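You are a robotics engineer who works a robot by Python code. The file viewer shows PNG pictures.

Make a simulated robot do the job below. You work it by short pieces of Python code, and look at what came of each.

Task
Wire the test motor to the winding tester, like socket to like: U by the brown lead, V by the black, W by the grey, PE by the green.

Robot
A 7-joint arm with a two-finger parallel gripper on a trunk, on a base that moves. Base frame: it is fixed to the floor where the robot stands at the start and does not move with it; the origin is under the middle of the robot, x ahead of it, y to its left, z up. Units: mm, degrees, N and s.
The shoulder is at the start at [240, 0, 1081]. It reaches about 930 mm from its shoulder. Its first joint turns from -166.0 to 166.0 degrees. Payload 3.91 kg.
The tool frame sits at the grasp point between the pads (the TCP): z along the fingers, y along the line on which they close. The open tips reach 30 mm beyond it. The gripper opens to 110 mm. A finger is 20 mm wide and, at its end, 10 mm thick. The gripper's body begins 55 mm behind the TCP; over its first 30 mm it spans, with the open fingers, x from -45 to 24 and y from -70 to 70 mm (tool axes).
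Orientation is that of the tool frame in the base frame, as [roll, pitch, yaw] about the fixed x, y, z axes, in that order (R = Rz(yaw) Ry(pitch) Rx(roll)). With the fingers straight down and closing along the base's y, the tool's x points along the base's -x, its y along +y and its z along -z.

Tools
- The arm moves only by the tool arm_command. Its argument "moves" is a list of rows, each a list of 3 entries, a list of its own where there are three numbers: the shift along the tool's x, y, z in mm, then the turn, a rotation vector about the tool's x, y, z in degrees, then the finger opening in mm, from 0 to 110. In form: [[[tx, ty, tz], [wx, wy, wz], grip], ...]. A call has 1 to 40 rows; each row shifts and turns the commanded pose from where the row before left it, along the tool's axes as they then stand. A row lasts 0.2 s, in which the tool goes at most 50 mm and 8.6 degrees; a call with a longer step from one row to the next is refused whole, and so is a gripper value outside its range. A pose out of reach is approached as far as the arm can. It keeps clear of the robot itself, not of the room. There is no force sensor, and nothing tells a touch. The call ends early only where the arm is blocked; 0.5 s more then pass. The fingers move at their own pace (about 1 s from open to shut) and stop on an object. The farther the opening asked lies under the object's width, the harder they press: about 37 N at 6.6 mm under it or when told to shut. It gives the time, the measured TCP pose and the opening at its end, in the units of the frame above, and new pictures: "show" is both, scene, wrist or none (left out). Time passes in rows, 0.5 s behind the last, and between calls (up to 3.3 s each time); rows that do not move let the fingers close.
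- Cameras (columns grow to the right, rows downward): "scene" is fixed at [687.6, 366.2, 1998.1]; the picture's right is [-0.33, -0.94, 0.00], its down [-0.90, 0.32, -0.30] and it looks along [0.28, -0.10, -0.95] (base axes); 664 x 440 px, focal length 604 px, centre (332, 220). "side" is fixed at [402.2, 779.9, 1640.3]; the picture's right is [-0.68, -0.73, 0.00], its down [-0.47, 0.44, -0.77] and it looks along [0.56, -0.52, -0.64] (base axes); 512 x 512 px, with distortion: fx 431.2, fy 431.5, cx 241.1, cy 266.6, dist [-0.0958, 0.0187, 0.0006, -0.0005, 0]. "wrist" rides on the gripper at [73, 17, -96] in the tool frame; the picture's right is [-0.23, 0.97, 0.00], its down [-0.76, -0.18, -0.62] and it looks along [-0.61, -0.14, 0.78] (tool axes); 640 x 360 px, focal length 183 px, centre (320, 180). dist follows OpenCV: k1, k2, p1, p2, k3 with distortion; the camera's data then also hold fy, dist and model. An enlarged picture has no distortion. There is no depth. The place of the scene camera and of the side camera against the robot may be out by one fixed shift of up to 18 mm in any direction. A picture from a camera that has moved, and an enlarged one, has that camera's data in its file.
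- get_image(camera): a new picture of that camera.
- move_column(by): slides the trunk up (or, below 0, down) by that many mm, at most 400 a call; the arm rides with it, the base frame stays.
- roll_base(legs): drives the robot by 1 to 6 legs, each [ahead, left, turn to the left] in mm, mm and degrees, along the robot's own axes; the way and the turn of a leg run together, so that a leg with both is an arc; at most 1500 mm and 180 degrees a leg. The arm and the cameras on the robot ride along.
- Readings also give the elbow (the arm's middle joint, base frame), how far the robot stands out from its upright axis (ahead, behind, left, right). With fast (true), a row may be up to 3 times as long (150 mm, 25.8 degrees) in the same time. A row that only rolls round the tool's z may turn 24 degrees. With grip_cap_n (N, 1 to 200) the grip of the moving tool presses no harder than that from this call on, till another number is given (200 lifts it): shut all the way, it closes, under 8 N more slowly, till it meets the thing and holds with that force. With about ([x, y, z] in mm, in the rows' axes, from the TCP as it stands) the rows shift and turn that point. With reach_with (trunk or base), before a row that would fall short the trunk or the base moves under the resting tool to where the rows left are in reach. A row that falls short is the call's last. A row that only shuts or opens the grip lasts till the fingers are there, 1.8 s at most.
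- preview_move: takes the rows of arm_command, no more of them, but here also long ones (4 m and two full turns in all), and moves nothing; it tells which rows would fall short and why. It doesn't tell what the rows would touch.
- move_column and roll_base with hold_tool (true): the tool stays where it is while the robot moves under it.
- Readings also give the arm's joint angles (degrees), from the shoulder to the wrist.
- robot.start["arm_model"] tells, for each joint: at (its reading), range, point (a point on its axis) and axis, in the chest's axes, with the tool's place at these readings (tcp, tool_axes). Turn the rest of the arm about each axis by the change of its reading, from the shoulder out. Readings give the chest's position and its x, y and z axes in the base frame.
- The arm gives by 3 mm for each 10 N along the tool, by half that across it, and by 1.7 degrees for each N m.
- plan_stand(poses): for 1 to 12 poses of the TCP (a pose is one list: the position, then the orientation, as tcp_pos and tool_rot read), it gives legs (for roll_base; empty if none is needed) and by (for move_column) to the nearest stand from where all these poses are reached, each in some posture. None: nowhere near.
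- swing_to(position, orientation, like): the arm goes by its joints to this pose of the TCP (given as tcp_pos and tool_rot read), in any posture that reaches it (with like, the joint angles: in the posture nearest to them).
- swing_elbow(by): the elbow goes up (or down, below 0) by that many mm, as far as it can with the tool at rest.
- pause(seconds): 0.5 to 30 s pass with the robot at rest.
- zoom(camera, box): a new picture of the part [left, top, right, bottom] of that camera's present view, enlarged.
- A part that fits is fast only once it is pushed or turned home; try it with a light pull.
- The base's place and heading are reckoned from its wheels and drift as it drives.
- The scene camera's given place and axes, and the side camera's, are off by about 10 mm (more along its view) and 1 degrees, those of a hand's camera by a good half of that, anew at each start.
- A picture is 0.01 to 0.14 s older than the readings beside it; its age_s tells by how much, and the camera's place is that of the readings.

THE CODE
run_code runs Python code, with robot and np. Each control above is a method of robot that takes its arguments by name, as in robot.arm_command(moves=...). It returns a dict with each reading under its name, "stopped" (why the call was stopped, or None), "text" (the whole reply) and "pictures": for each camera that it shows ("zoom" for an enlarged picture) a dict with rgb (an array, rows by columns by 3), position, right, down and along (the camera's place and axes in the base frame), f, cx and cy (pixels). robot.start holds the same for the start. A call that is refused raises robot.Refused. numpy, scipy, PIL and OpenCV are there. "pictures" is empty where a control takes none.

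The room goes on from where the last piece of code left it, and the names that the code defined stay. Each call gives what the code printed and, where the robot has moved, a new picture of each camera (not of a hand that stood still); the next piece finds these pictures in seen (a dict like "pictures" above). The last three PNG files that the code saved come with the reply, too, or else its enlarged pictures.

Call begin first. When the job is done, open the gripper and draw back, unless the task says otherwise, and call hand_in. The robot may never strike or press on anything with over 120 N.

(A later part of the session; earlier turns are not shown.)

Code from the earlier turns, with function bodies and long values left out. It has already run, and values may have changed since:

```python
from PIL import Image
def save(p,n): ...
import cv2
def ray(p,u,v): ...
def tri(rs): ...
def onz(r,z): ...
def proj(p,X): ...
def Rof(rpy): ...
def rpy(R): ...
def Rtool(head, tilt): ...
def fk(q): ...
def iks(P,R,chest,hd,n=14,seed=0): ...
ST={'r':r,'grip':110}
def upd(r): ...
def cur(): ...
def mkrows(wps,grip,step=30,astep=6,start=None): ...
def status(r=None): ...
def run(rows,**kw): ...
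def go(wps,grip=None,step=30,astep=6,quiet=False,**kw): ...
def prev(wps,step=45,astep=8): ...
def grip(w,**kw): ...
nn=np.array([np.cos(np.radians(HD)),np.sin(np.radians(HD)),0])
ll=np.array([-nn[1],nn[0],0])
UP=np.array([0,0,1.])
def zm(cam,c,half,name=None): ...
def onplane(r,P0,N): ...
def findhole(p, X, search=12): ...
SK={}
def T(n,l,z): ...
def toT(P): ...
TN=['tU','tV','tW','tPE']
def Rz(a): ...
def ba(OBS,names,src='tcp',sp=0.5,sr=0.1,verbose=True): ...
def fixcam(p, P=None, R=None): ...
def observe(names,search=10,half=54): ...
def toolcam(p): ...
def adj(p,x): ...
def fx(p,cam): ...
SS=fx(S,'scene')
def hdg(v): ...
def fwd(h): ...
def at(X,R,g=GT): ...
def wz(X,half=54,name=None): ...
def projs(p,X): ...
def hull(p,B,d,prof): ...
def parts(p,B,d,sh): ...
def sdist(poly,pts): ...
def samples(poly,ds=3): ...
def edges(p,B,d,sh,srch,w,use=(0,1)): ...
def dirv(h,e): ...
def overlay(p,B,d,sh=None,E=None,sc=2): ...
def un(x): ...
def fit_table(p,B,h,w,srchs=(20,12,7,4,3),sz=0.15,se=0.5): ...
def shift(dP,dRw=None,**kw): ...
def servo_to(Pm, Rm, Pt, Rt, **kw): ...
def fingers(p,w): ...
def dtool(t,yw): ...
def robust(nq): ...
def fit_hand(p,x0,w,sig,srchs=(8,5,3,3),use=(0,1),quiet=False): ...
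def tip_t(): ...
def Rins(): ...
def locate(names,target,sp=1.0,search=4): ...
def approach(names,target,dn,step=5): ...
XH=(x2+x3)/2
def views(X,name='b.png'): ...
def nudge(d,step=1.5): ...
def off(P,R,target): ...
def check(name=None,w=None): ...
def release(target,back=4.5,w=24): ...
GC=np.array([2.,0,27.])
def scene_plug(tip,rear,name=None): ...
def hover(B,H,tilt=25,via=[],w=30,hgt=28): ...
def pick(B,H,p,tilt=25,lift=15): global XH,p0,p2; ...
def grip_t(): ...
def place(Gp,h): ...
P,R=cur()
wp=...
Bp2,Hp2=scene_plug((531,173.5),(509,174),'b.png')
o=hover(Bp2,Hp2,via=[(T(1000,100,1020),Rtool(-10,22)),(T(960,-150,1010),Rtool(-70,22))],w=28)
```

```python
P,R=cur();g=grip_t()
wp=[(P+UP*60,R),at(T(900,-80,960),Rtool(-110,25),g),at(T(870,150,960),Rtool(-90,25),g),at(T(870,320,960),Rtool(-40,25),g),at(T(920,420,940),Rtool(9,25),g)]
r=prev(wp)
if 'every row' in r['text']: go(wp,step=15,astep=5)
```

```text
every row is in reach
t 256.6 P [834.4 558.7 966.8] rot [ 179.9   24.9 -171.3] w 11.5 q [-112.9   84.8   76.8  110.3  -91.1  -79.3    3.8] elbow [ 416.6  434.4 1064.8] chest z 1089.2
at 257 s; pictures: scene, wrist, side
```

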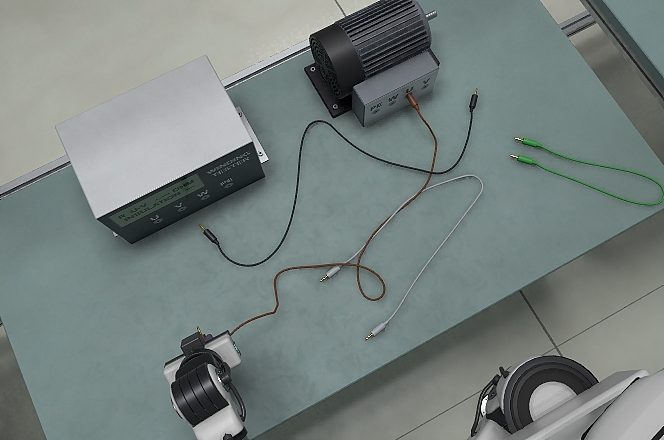

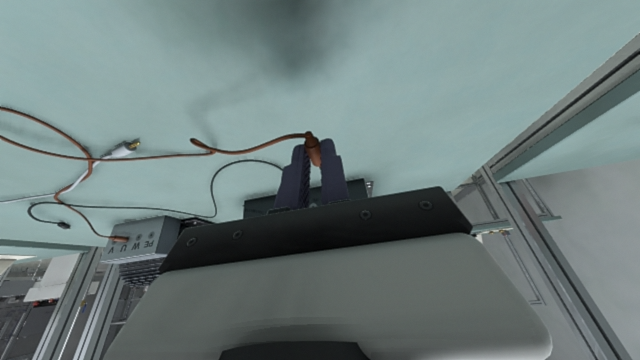

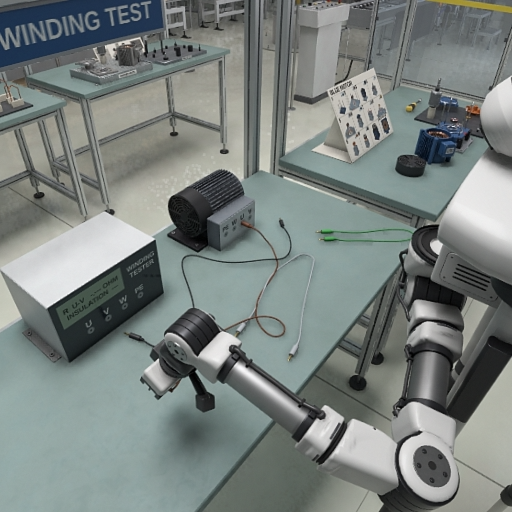

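```python
wp=[at(T(1000,430,960),Rins(),tip_t()),at(T(1080,415,920),Rins(),tip_t()),at(SK['tU']-nn*60,Rins(),tip_t())]
r=prev(wp)
if 'every row' in r['text']: go(wp,step=12,astep=5)
upd(robot.pause(seconds=0.5))
x=check('a.png');print(XH)
P,R=locate(TN,'tU')
```

```text
every row is in reach
t 260.4 P [999.6 572.9 927.8] rot [ 179.8   24.9 -170.9] w 11.5 q [-87.8  85.5  80.6  89.5 -84.9 -74.5  -0.9] elbow [ 569.6  471.3 1056.3] chest z 1079.3 
in hand [-12.69, 0.03, 32.87, 23.94, 0.01] tip [-28.96, 0.04, 40.1] grip [2.84, 0.03, 25.98] res 0.19 [27, 2]
[-12.9   0.   33.6  24.9   0.2]
seen ['tW', 'tPE'] corr [-0.11, 0.09, 0.03] cost 0.0 | tip-socket (n,l,z) [-60.42, 0.19, 1.41] head 0.42 elev -0.01
at 261 s; pictures: scene, wrist, side, a.png
```

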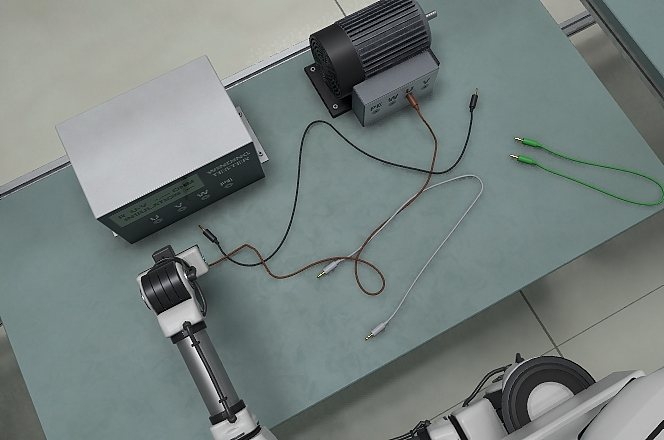

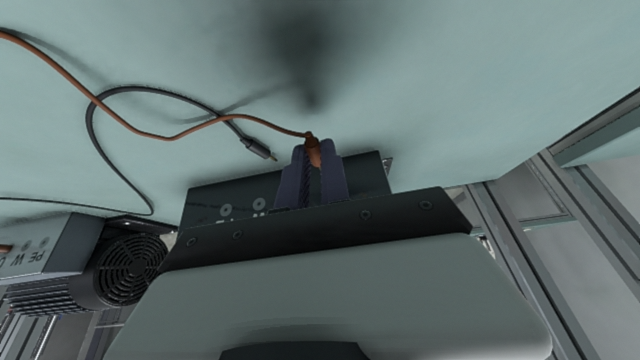

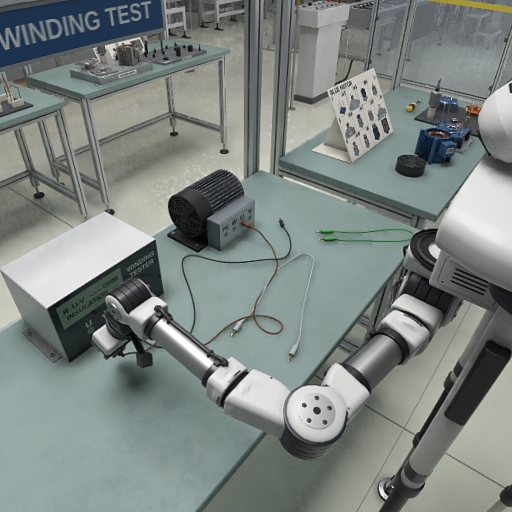

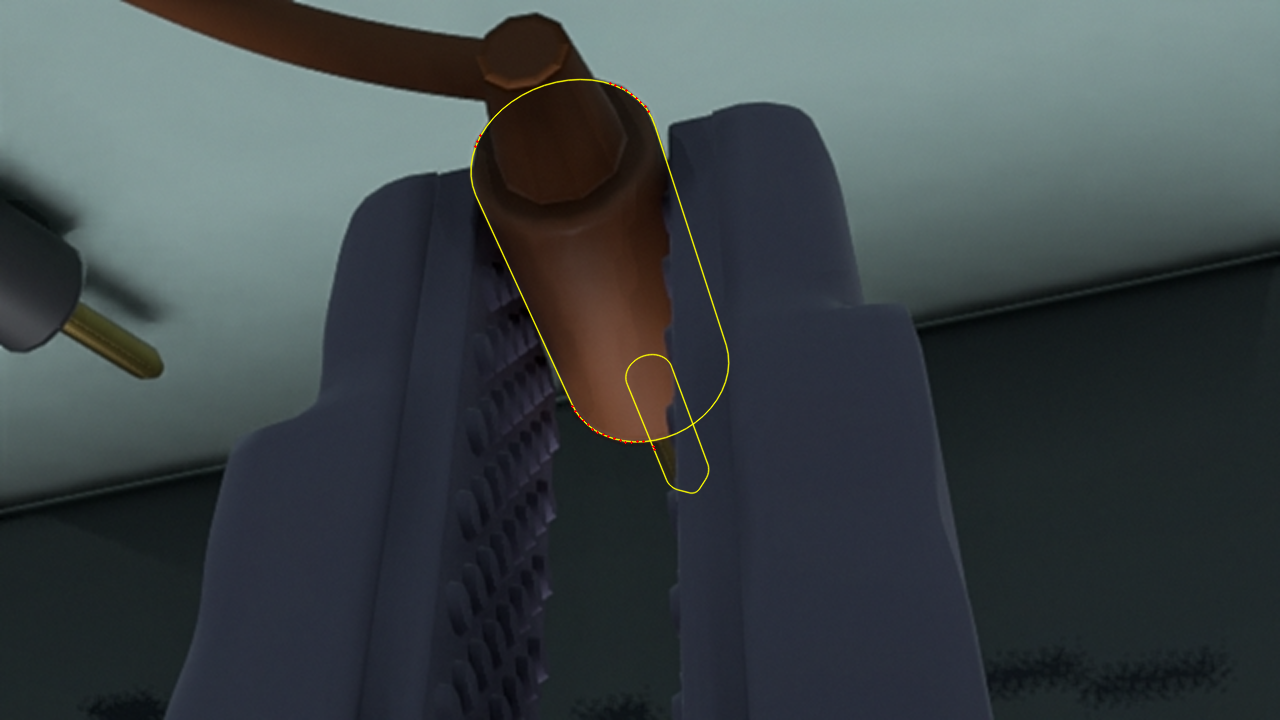

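```python
def refine():
    global XH
    p=toolcam(zm('wrist',(318,160),54));x,E=fit_hand(p,XH,ST['r']['gripper_width'],[.3,.1,.3,.2,.2],srchs=(8,5,3))
    XH=x
def enter(names,tg):
    approach(names,tg,-20);approach(names,tg,-5,3)
    for it in range(4):
        P,R=locate(names,tg);e=off(P,R,tg)
        if it>0 and np.hypot(e[1],e[2])<0.7 and e[0]>-3: break
        nudge([-1.8-e[0],-e[1]*.8,-e[2]*.8])
    else:
        print('not aligned');return False
    nudge([5-e[0],-e[1]*.5,-e[2]*.5]);P,R=locate(names,tg);x=check('a.png');e=off(P,R,tg)
    views(SK[tg]-nn*15)
    return e[0]>3.3
refine()
print(enter(TN,'tU'))
```

```text
in hand [-12.84, -0.02, 33.39, 24.78, 0.09] tip [-29.0, 0.01, 40.86] grip [2.59, -0.05, 26.27] res 0.95 [26, 2]
seen ['tW', 'tPE'] corr [-0.11, 0.09, 0.03] cost 0.0 | tip-socket (n,l,z) [-60.53, 0.12, 1.68] head 0.29 elev 0.12
t 263.7 P [1041.4  580.4  925.4] rot [ 179.8   24.9 -171.5] w 11.5 q [-81.1  86.5  81.1  81.4 -85.4 -73.4   1. ] elbow [ 611.4  468.6 1061.1] chest z 1079.0 
seen ['tW', 'tPE'] corr [-0.11, -0.44, 0.06] cost 0.1 | tip-socket (n,l,z) [-18.72, -0.06, 0.14] head -0.25 elev 0.13
t 265.4 P [1054.2  579.7  926.2] rot [-179.7   24.6 -170.7] w 11.5 q [-78.7  86.5  80.8  78.3 -85.5 -73.7   1.1] elbow [ 626.8  469.1 1064.1] chest z 1079.0 
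seen ['tW', 'tPE'] corr [-0.18, 0.37, -0.46] cost 0.2 | tip-socket (n,l,z) [-5.5, -0.5, -0.26] head 0.31 elev -0.21
t 266.8 P [1058.2  582.9  924.2] rot [-179.7   24.6 -170.6] w 11.5 q [-78.1  86.5  80.7  77.5 -85.4 -73.7   1.3] elbow [ 629.1  470.6 1063.1] chest z 1079.0 
seen ['tV', 'tW', 'tPE'] corr [-0.34, -0.47, 0.65] cost 0.4 | tip-socket (n,l,z) [-2.01, -0.31, -0.39] head 0.34 elev -0.20
t 268.7 P [1064.4  583.2  925.9] rot [-179.6   24.5 -170.7] w 11.5 q [-76.9  86.5  80.5  75.9 -85.4 -73.7   1.8] elbow [ 637.8  465.2 1064.6] chest z 1079.0 
seen ['tV', 'tW', 'tPE'] corr [-0.43, 0.1, 0.09] cost 0.2 | tip-socket (n,l,z) [4.75, 0.03, 0.08] head 0.27 elev -0.21
in hand [-12.41, 0.13, 32.45, 23.63, -0.02] tip [-28.72, 0.13, 39.59] grip [3.16, 0.14, 25.64] res 0.30 [26, 2]
True
at 269 s; pictures: scene, wrist, side, a.png, b.png
```

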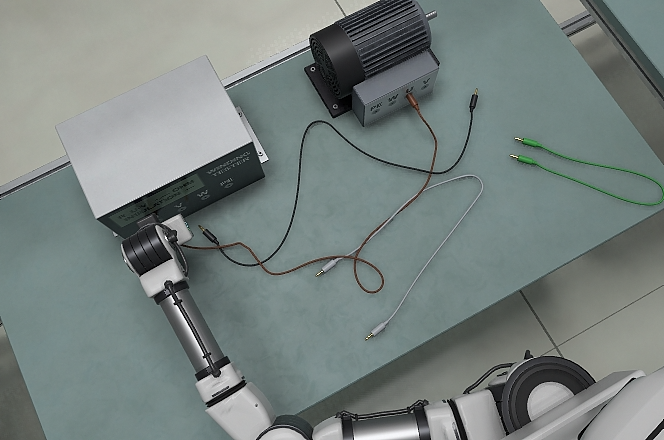

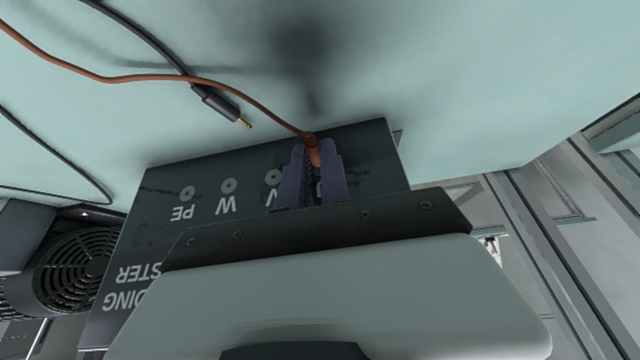

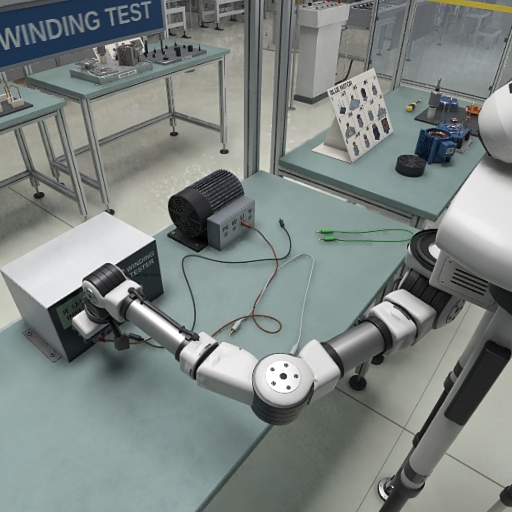

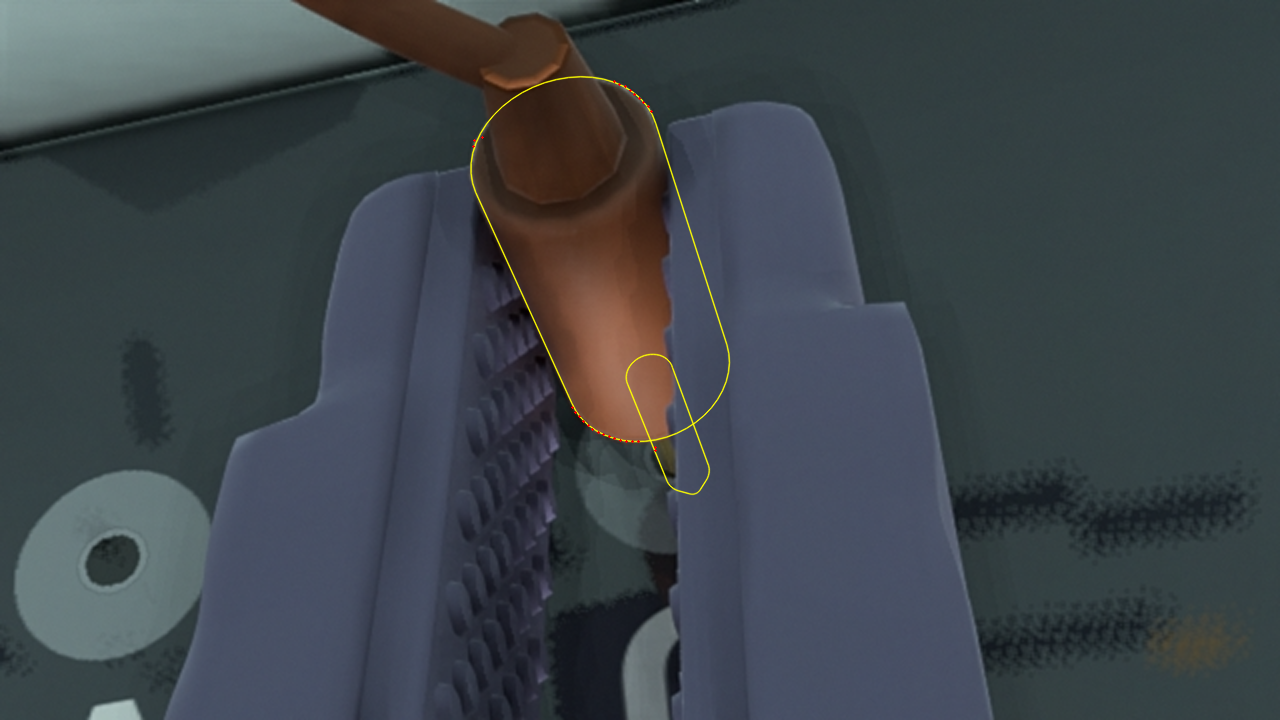

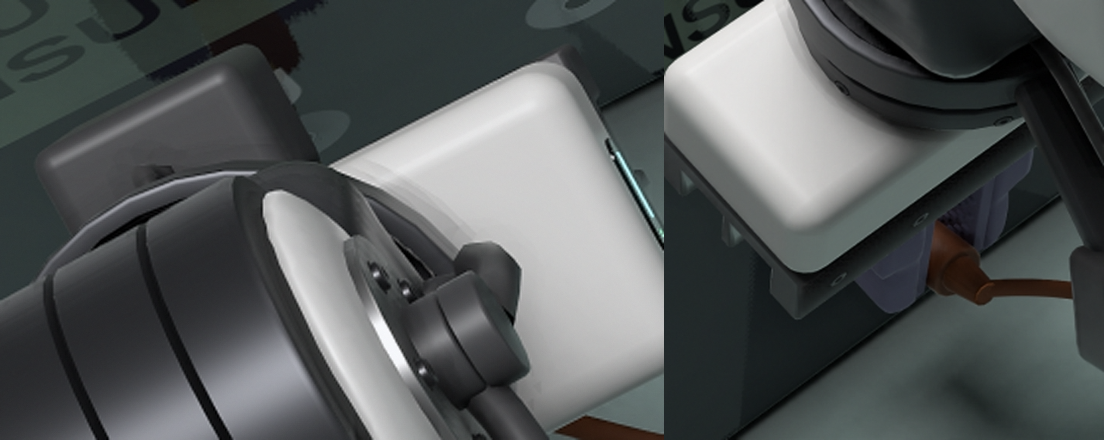

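```python
def seat(names,tg,maxlag=7.5):
    P,R=locate(names,tg);d=off(P,R,tg)[0];cmd=d;last=d
    for st in [5,4,3,2.5,2,2,2,2,2]:
        nudge([st,0,0]);cmd+=st
        P,R=locate(names,tg);d=off(P,R,tg)[0]
        print('      cmd %.1f depth %.1f lag %.1f'%(cmd,d,cmd-d))
        if (d>17 and d-last<0.6) or cmd-d>maxlag: break
        last=d
    x=check()
    if d<17: print('NOT HOME');return False,cmd-d
    lag=cmd-d
    nudge([-lag-1.8,0,0]);P,R=locate(names,tg);d2=off(P,R,tg)[0]
    nudge([lag+1.8,0,0]);P,R=locate(names,tg);d3=off(P,R,tg)[0]
    print('home %.1f, under pull %.1f, pressed again %.1f'%(d,d2,d3));check('a.png')
    return d2>d-0.8,lag
ok,lag=seat(TN,'tU');print(ok,lag)
```

```text
seen ['tV', 'tW', 'tPE'] corr [-0.43, 0.1, 0.09] cost 0.2 | tip-socket (n,l,z) [4.75, 0.03, 0.08] head 0.27 elev -0.21
t 270.3 P [1068.9  583.7  925.7] rot [-179.6   24.4 -170.8] w 11.5 q [-76.   86.6  80.4  74.7 -85.5 -73.9   2.2] elbow [ 640.6  465.8 1064.2] chest z 1079.0 
seen ['tV', 'tW', 'tPE'] corr [0.18, 0.46, 0.35] cost 0.3 | tip-socket (n,l,z) [8.95, 0.04, 0.11] head 0.18 elev -0.39
      cmd 9.8 depth 9.0 lag 0.8
t 271.7 P [1072.3  584.9  926.2] rot [-179.6   24.3 -170.7] w 11.5 q [-75.3  86.7  80.4  73.7 -85.4 -74.1   2.4] elbow [ 645.4  466.9 1063.4] chest z 1079.0 
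seen ['tV', 'tW', 'tPE'] corr [-0.45, -0.33, 0.01] cost 0.3 | tip-socket (n,l,z) [12.36, 0.04, 0.07] head 0.24 elev -0.49
      cmd 13.8 depth 12.4 lag 1.4
t 273.0 P [1074.3  584.4  926.5] rot [-179.6   24.2 -171. ] w 11.5 q [-75.   86.6  80.3  73.3 -85.4 -74.1   2.7] elbow [ 648.4  467.5 1064.4] chest z 1079.7 
seen ['tV', 'tW', 'tPE'] corr [-0.03, 0.55, 0.34] cost 0.4 | tip-socket (n,l,z) [13.97, -0.11, -0.06] head -0.01 elev -0.62
      cmd 16.8 depth 14.0 lag 2.8
t 274.2 P [1076.4  585.2  926.8] rot [-179.7   24.3 -170.8] w 11.5 q [-74.5  86.6  80.2  72.7 -85.4 -74.1   2.9] elbow [ 647.7  468.4 1065.1] chest z 1079.7 
seen ['tV', 'tW', 'tPE'] corr [-0.21, 0.37, -0.36] cost 0.2 | tip-socket (n,l,z) [16.43, 0.13, 0.19] head 0.17 elev -0.48
      cmd 19.3 depth 16.4 lag 2.8
t 275.3 P [1077.4  585.4  926. ] rot [-179.6   24.3 -170.8] w 11.5 q [-74.3  86.6  80.2  72.4 -85.3 -74.1   2.9] elbow [ 654.3  465.3 1061.3] chest z 1079.7 
seen ['tV', 'tW', 'tPE'] corr [-0.05, 0.33, 0.08] cost 0.1 | tip-socket (n,l,z) [17.65, 0.07, 0.03] head 0.17 elev -0.51
      cmd 21.3 depth 17.6 lag 3.6
t 276.5 P [1078.8  586.   926. ] rot [-179.5   24.1 -170.8] w 11.5 q [-74.1  85.6  80.3  72.  -84.6 -73.8   3.2] elbow [ 655.5  466.5 1067.8] chest z 1088.8 
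seen ['tV', 'tW', 'tPE'] corr [-0.56, 0.03, 0.15] cost 0.4 | tip-socket (n,l,z) [18.49, 0.06, 0.11] head 0.08 elev -0.67
      cmd 23.3 depth 18.5 lag 4.8
t 277.5 P [1078.9  586.   926.1] rot [-179.4   24.  -170.7] w 11.5 q [-73.9  85.7  80.3  71.8 -84.6 -74.    3.2] elbow [ 656.6  467.4 1065.7] chest z 1088.9 
seen ['tV', 'tW', 'tPE'] corr [-0.26, 0.25, 0.77] cost 0.4 | tip-socket (n,l,z) [18.36, 0.11, 0.06] head 0.19 elev -0.83
      cmd 25.3 depth 18.4 lag 6.9
in hand [-12.49, 0.01, 32.65, 23.74, -0.24] tip [-28.79, -0.06, 39.82] grip [3.07, 0.09, 25.81] res 0.32 [27, 0]
t 279.6 P [1079.1  584.8  925.3] rot [-180.    25.1 -170.8] w 11.5 q [-74.9  85.2  80.1  73.5 -83.8 -73.    2.5] elbow [ 649.   467.4 1066. ] chest z 1089.7 
seen ['tV', 'tW', 'tPE'] corr [-0.43, -0.11, 0.58] cost 0.3 | tip-socket (n,l,z) [18.35, 0.08, 0.24] head 0.28 elev 0.25
t 281.5 P [1079.7  585.7  926.2] rot [-179.5   23.9 -170.9] w 11.5 q [-73.8  85.5  80.   71.8 -84.2 -74.3   3.2] elbow [ 655.3  463.3 1064.1] chest z 1090.5 
seen ['tV', 'tW', 'tPE'] corr [-0.22, 0.1, 0.05] cost 0.3 | tip-socket (n,l,z) [18.81, -0.08, -0.16] head 0.06 elev -0.87
home 18.4, under pull 18.3, pressed again 18.8
in hand [-12.52, 0.01, 32.7, 23.88, -0.23] tip [-28.8, -0.07, 39.9] grip [3.02, 0.07, 25.82] res 0.30 [26, 0]
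True 6.891059644620984
at 281 s; pictures: scene, wrist, side, a.png
```

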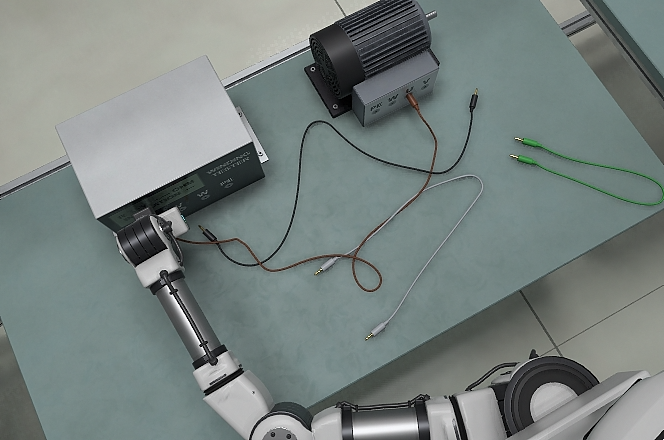

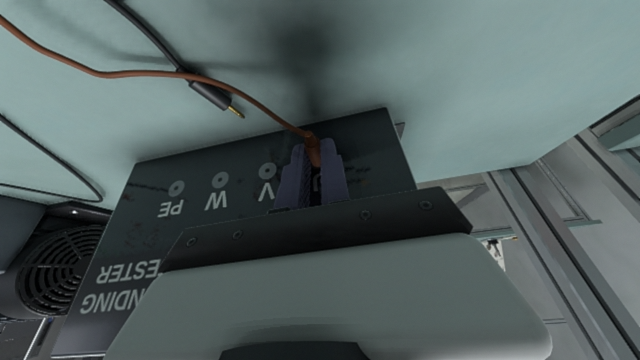

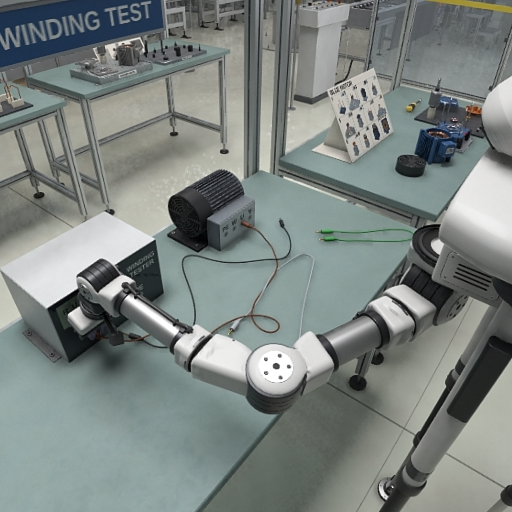

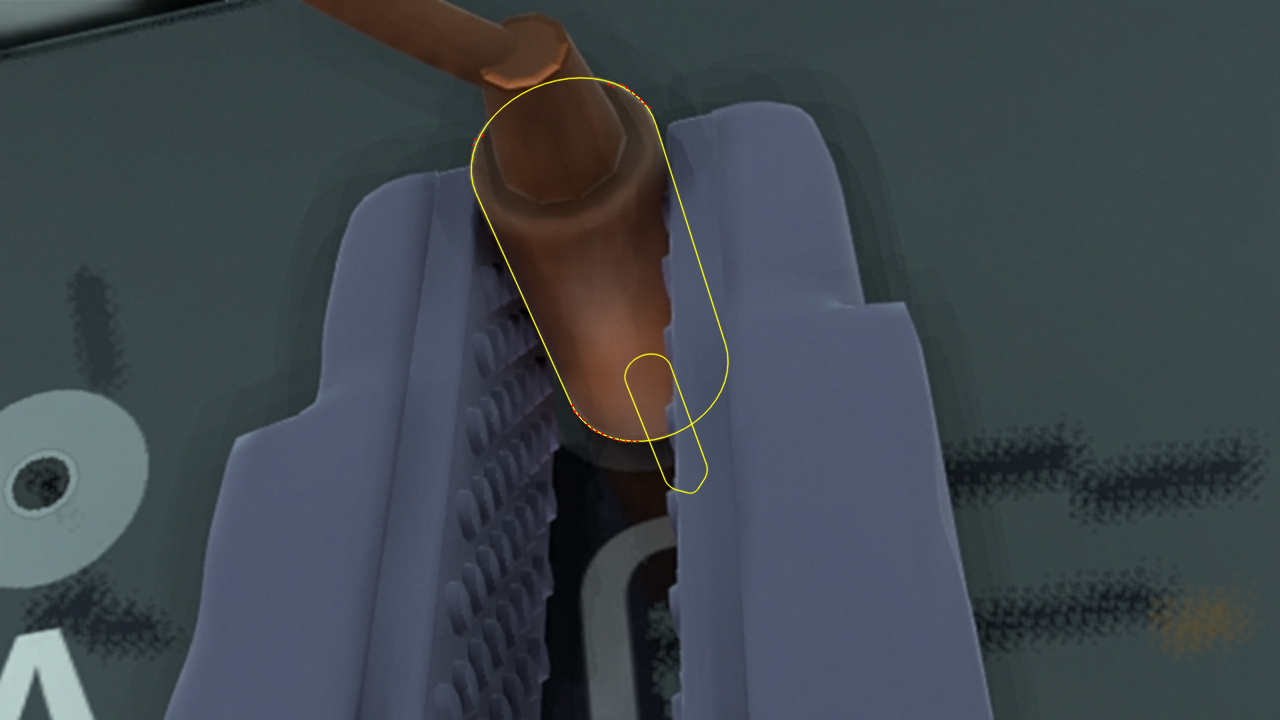

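```python
release('tU',back=lag-1)
PARK=(T(850,420,1080),Rtool(20,15))
go([(T(1020,420,1020),Rtool(9,25)),PARK])
s1=fx(zm('scene',(215,240),70),'scene');s2=fx(zm('side',(140,335),60),'side')
Image.fromarray(np.hstack([s1['rgb'],cv2.resize(np.asarray(s2['rgb']),(440,440))]).astype(np.uint8)).save('b.png')
s3=fx(zm('scene',(375,245),80,'c.png'),'scene')
```

```text
t 282.9 P [1079.4  585.5  925.9] rot [-179.6   24.4 -170.8] w 11.5 q [-74.4  85.2  79.9  72.7 -83.9 -73.8   2.9] elbow [ 650.5  465.  1064.9] chest z 1090.3 
t 283.7 P [1080.6  586.2  925.5] rot [-179.8   25.1 -170.9] w 23.6 q [-74.5  85.   79.7  72.8 -83.7 -73.3   3. ] elbow [ 651.   466.1 1065.5] chest z 1090.3 
t 285.1 P [1062.   583.6  963.2] rot [-179.8   25.1 -170.9] w 23.6 q [-76.8  87.   77.1  76.  -85.  -76.7   2. ] elbow [ 637.3  467.1 1077.3] chest z 1090.3 
t 286.6 P [1062.1  583.7  963.1] rot [-179.8   25.1 -170.9] w 59.2 q [-76.8  87.   77.1  76.  -85.  -76.8   2. ] elbow [ 637.3  467.1 1077.3] chest z 1090.3 
barrel front - socket [0.4 0.2 0.1] [9.  0.1]
t 289.6 P [ 774.4  548.4 1081.4] rot [ 179.9   14.9 -159.9] w 59.2 q [-113.2   94.6   63.4  107.1 -100.8  -99.    -7.8] elbow [ 413.   430.1 1125.1] chest z 1082.4
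at 290 s; pictures: scene, wrist, side, a.png, b.png, c.png
```

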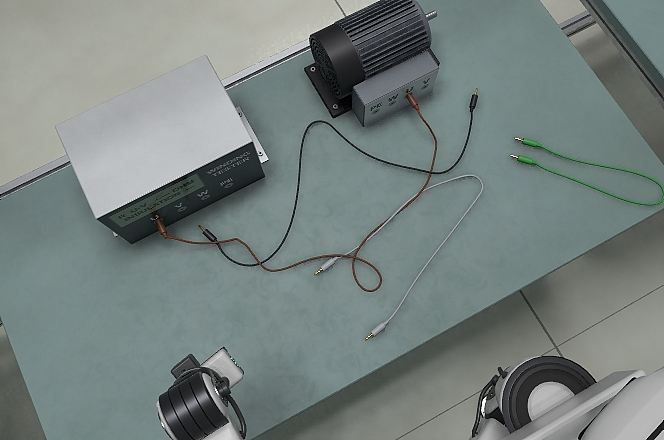

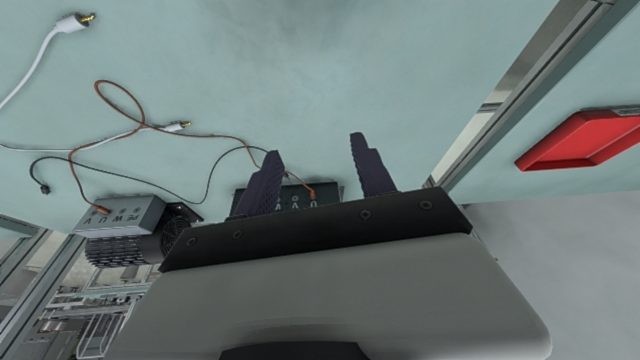

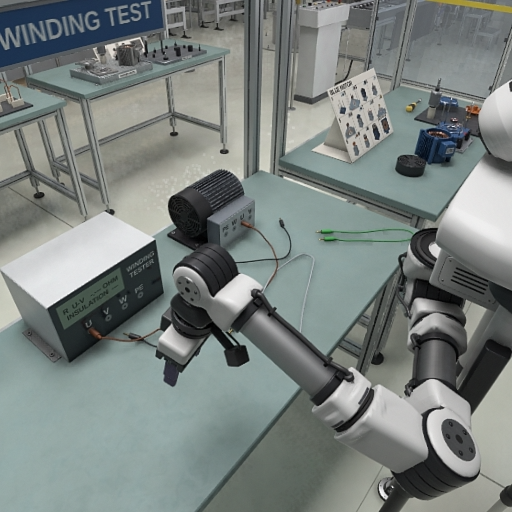

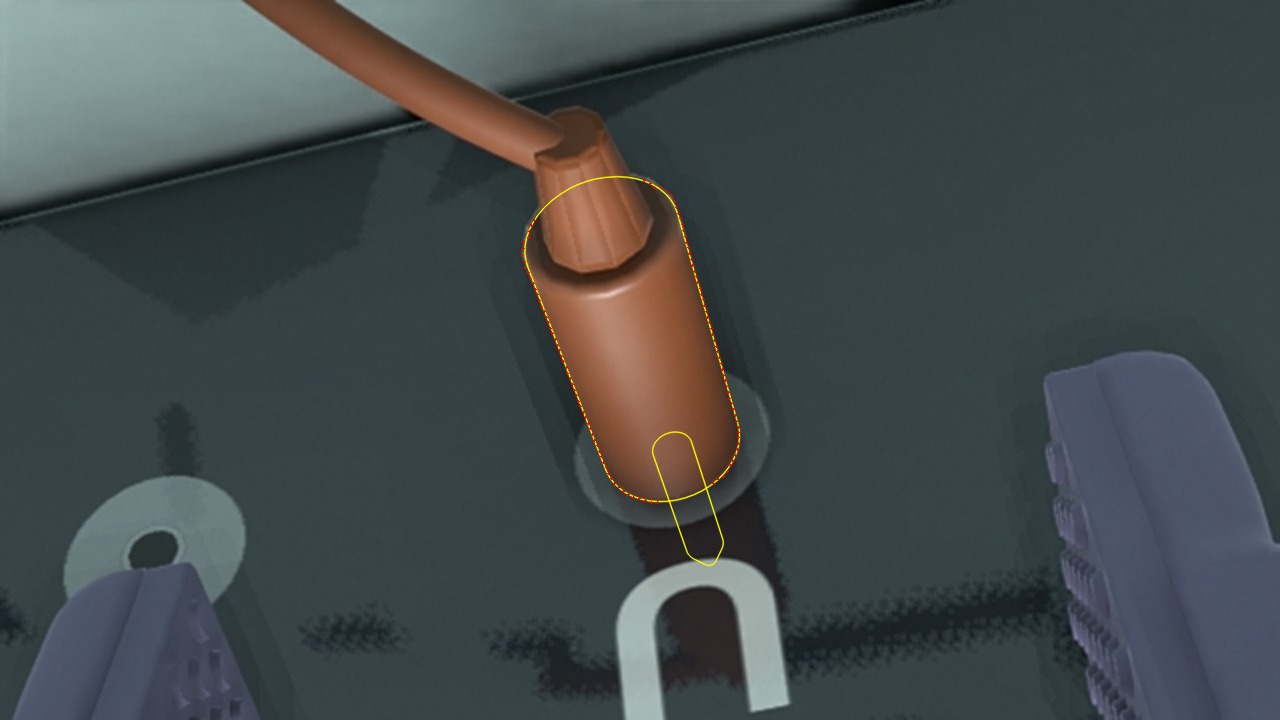

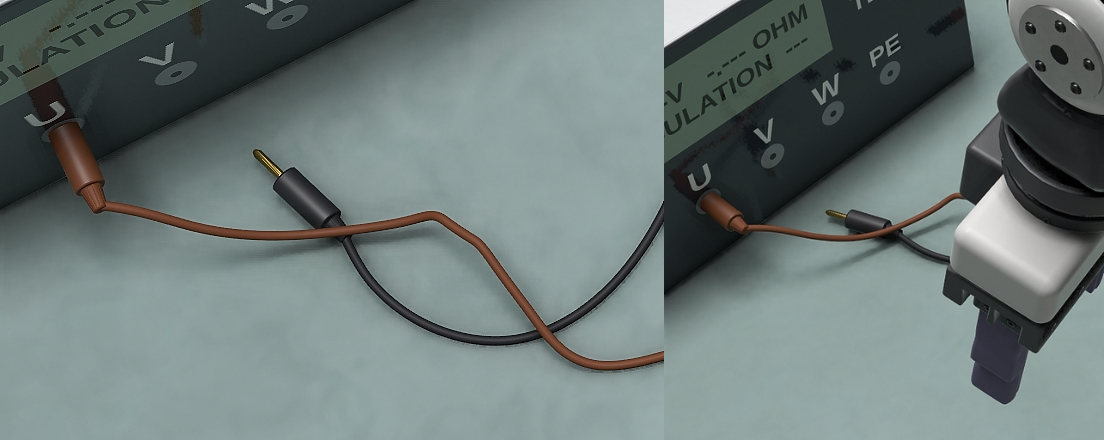

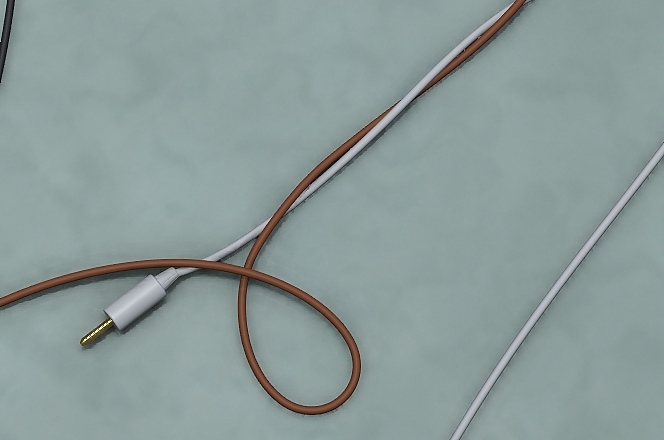

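```python
c1=onz(ray(SS,288,267.5),854);c2=onz(ray(SS,304,260.5),854)
Cg=(c1+c2)/2;Hc=hdg(c2-c1);print(toT(Cg),Hc)
wp=[(T(930,300,1040),Rtool(-40,10)),at(Cg+UP*100,Rtool(Hc,5),GC),at(Cg+UP*35,Rtool(Hc,5),GC)]
r=prev(wp)
if 'every row' in r['text']: go(wp,grip=20);upd(robot.pause(seconds=0.5))
p=wz(Cg,80);im=np.asarray(p['rgb']).astype(np.uint8).copy();cv2.circle(im,tuple(int(v) for v in proj(p,Cg)),4,(255,255,0),1);Image.fromarray(im).save('a.png')
```

```text
[991.6 214.6 854. ] -85.3117381110472
every row is in reach
t 294.5 P [945.8 365.8 914.8] rot [-180.     5.2   94.5] w 19.5 q [-83.6  87.3  84.4 113.  -94.4 -94.   65.1] elbow [ 594.9  470.6 1080.9] chest z 1094.7
at 295 s; pictures: scene, wrist, side, a.png
```

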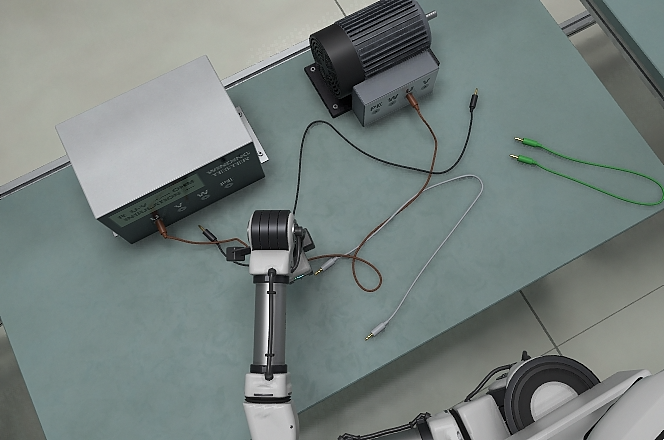

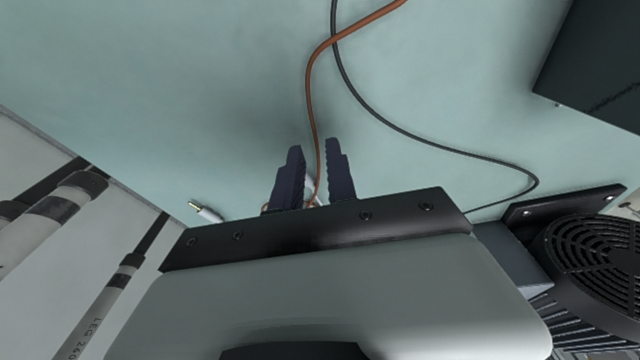

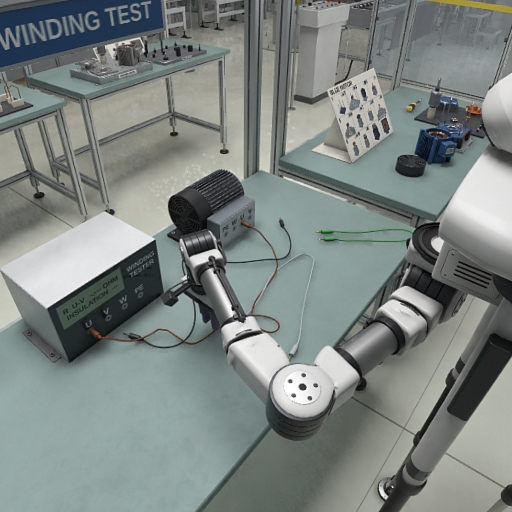

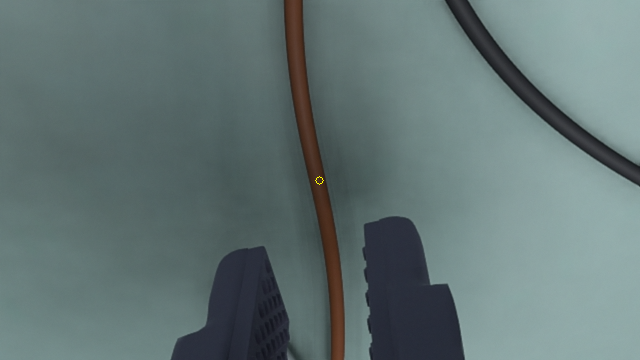

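```python
Cg=onz(ray(p,319,180),854.5)
servo_to(p['P'],p['R'],*at(Cg+UP*6,Rtool(Hc,5),GC))
P,R=cur();servo_to(P,R,*at(Cg,Rtool(Hc,5),GC),step=3)
grip(0,grip_cap_n=15)
if ST['r']['gripper_width']>2:
    wp=[at(Cg+UP*35,Rtool(Hc,5),GC),at(T(945,225,892),Rtool(Hc-10,5),GC),at(T(900,260,890),Rtool(Hc-30,5),GC),at(T(903,275,860),Rtool(Hc-35,5),GC)]
    r=prev(wp)
    if 'every row' in r['text']: go(wp,step=8,astep=4)
```

```text
t 296.4 P [945.8 368.9 888.6] rot [-180.     5.2   94.6] w 19.5 q [-83.9  85.1  86.9 112.7 -91.4 -92.6  66. ] elbow [ 594.3  472.3 1065.9] chest z 1094.7 
t 297.9 P [944.8 367.6 881.8] rot [-179.9    4.8   94.8] w 19.5 q [-83.9  84.7  87.7 113.  -90.5 -92.3  65.4] elbow [ 593.5  471.7 1062.7] chest z 1094.7 
t 299.0 P [944.8 367.6 881.8] rot [-179.9    4.8   94.8] w 3.4 q [-83.9  84.7  87.7 113.  -90.5 -92.3  65.4] elbow [ 593.5  471.7 1062.7] chest z 1094.7 
every row is in reach
t 304.3 P [850.2 413.1 886.2] rot [-179.8    5.3   59.9] w 3.4 q [-98.6  84.3  85.7 119.5 -92.  -98.5 108.3] elbow [ 499.7  464.6 1049.5] chest z 1083.1
at 304 s; pictures: scene, wrist, side
```

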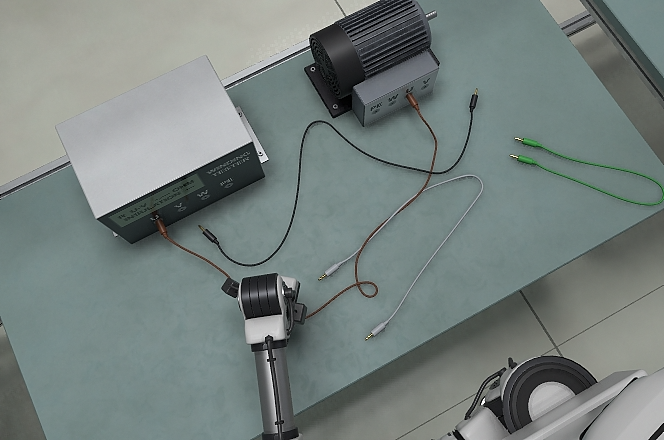

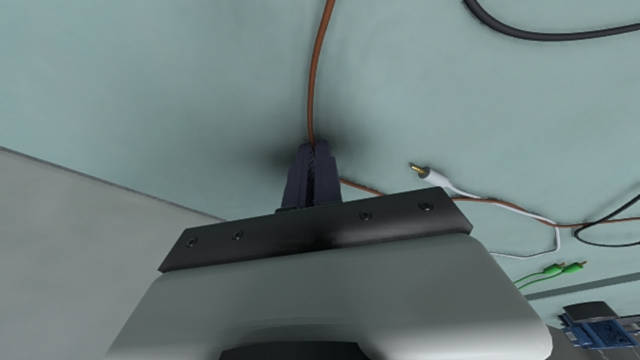

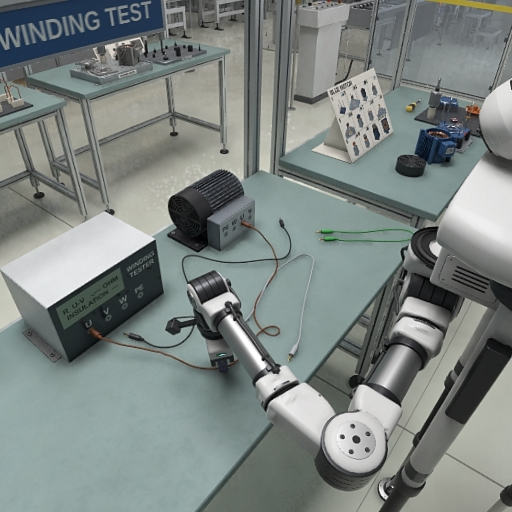

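```python
grip(18,grip_cap_n=200);shift(UP*90,step=15)
Bk1,Hk1=scene_plug((198.5,226),(214,240),'b.png')
o=hover(Bk1,Hk1,via=[(T(960,300,1000),Rtool(-40,15)),(T(1040,320,990),Rtool(20,25))],w=28)
```

```text
t 305.0 P [850.2 413.1 886.3] rot [-179.7    5.2   59.4] w 18.2 q [-98.6  84.3  85.6 119.5 -92.  -98.5 108.7] elbow [ 504.   461.9 1048.6] chest z 1083.1 
t 306.7 P [847.2 412.5 977.1] rot [-179.7    5.2   59.5] w 18.2 q [ -98.7   96.7   79.7  117.8 -105.6  -97.8  108.9] elbow [ 501.1  463.5 1138.1] chest z 1088.9 
plug B [1068.2  516.2  857.4] h 27.9 e 0.0 res 0.15 [65, 60]
   table frame [1135.8  342.7  857.4]
every row is in reach
t 313.5 P [1046.8  503.9  911.1] rot [ 179.8   25.2 -152.2] w 28.1 q [-81.  100.9  98.2  98.1 -83.6 -60.1 -39.7] elbow [ 608.8  465.5 1150.6] chest z 1087.9 
plug B [1068.6  516.   857.4] h 28.1 e 0.1 res 0.28 [126, 59]
at 314 s; pictures: scene, wrist, side, b.png, a.png
```

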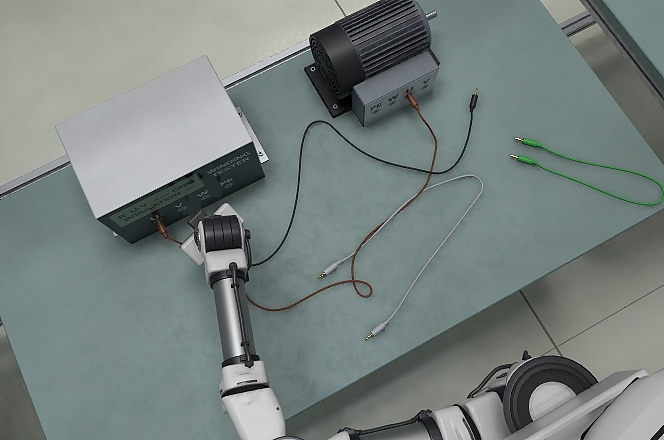

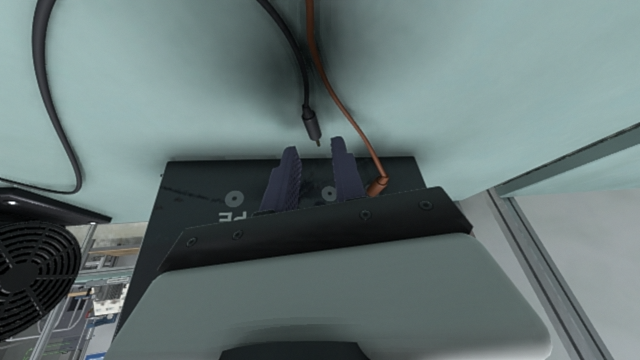

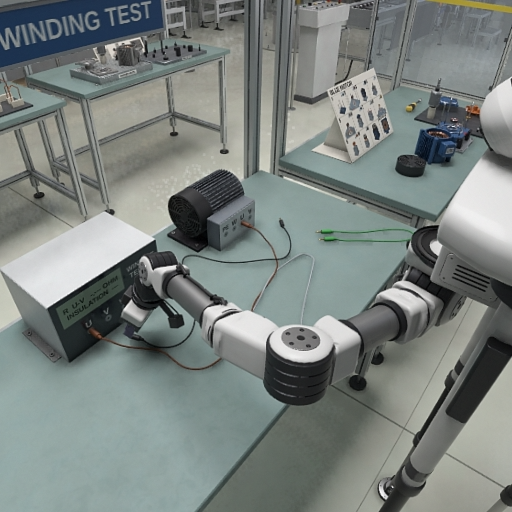

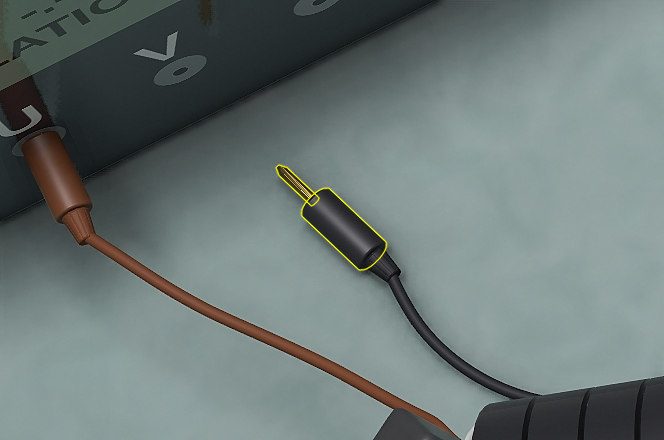

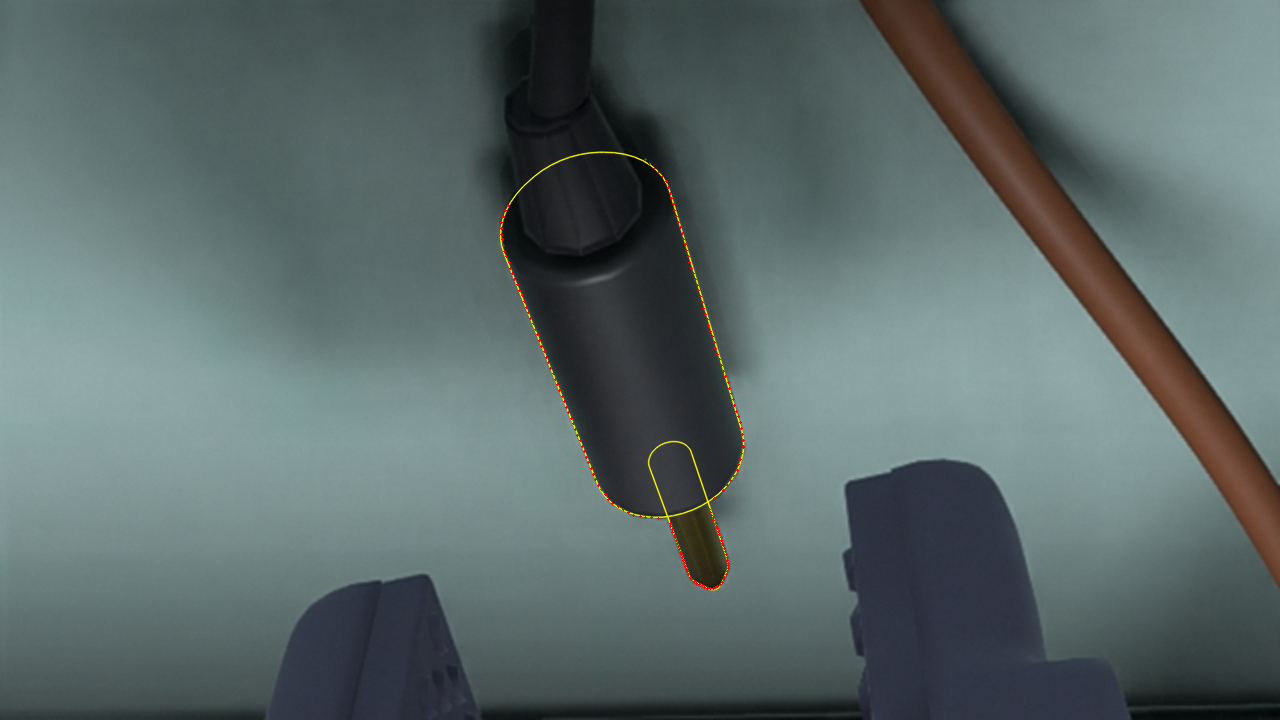

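```python
grip(22)
pick(*o)
wp=[at(SK['tV']-nn*38-ll*6-UP*10,Rtool(15,25),tip_t()),at(SK['tV']-nn*35,Rins(),tip_t())]
go(wp,step=8,astep=4);upd(robot.pause(seconds=0.5))
x=check('b.png');P,R=locate(TN,'tV')
```

```text
t 314.9 P [1046.9  504.1  911.1] rot [ 179.9   25.2 -152.2] w 22.5 q [-81.  100.9  98.2  98.  -83.6 -60.1 -39.6] elbow [ 608.8  465.5 1150.6] chest z 1087.8 
t 316.4 P [1045.3  505.3  888.4] rot [-179.8   25.  -151.5] w 22.5 q [-80.7 100.2 100.4  98.  -82.6 -58.4 -40.8] elbow [ 611.7  467.5 1140.5] chest z 1083.6 
plug B [1067.8  517.2  857.3] h 28.1 e 0.0 res 0.32 [125, 47]
t 317.6 P [1044.1  504.5  883.7] rot [-179.8   24.9 -152. ] w 22.5 q [-80.8  99.7 100.7  98.1 -82.2 -58.  -40.3] elbow [ 612.3  469.3 1138.7] chest z 1083.5 
in hand [-13.56, -0.73, 35.17, 24.83, 0.21] tip [-29.71, -0.67, 42.64] grip [1.87, -0.8, 28.03] res 0.34 [121, 44]
t 318.4 P [1044.1  504.5  883.7] rot [-179.8   24.9 -152. ] w 17.1 q [-80.8  99.7 100.7  98.1 -82.2 -58.  -40.3] elbow [ 612.3  469.3 1138.7] chest z 1083.5 
t 319.0 P [1044.1  504.5  883.7] rot [-179.8   24.9 -152. ] w 11.5 q [-80.8  99.7 100.7  98.1 -82.2 -58.  -40.3] elbow [ 612.3  469.3 1138.7] chest z 1083.6 
t 320.0 P [1044.7  504.9  896.4] rot [-179.8   24.9 -152. ] w 11.5 q [-81.  100.5  99.3  98.1 -83.4 -59.2 -39.8] elbow [ 612.7  465.4 1144.1] chest z 1083.5 
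in hand [-13.47, 0.02, 35.29, 24.9, 0.17] tip [-29.62, 0.07, 42.78] grip [1.95, -0.03, 28.13] res 0.38 [28, 0]
t 322.0 P [1030.9  526.2  929.4] rot [ 180.    25.1 -171. ] w 11.5 q [-85.1  98.6  93.7  93.7 -94.5 -60.9  -8.9] elbow [ 584.8  469.6 1135.5] chest z 1084.4 
in hand [-13.39, 0.09, 35.03, 24.43, 0.35] tip [-29.6, 0.2, 42.4] grip [2.08, -0.01, 28.0] res 0.23 [27, 0]
seen ['tPE'] corr [0.08, -0.01, 0.19] cost 0.0 | tip-socket (n,l,z) [-36.0, -1.33, 1.98] head -0.13 elev 0.20
at 323 s; pictures: scene, wrist, side, a.png, b.png
```

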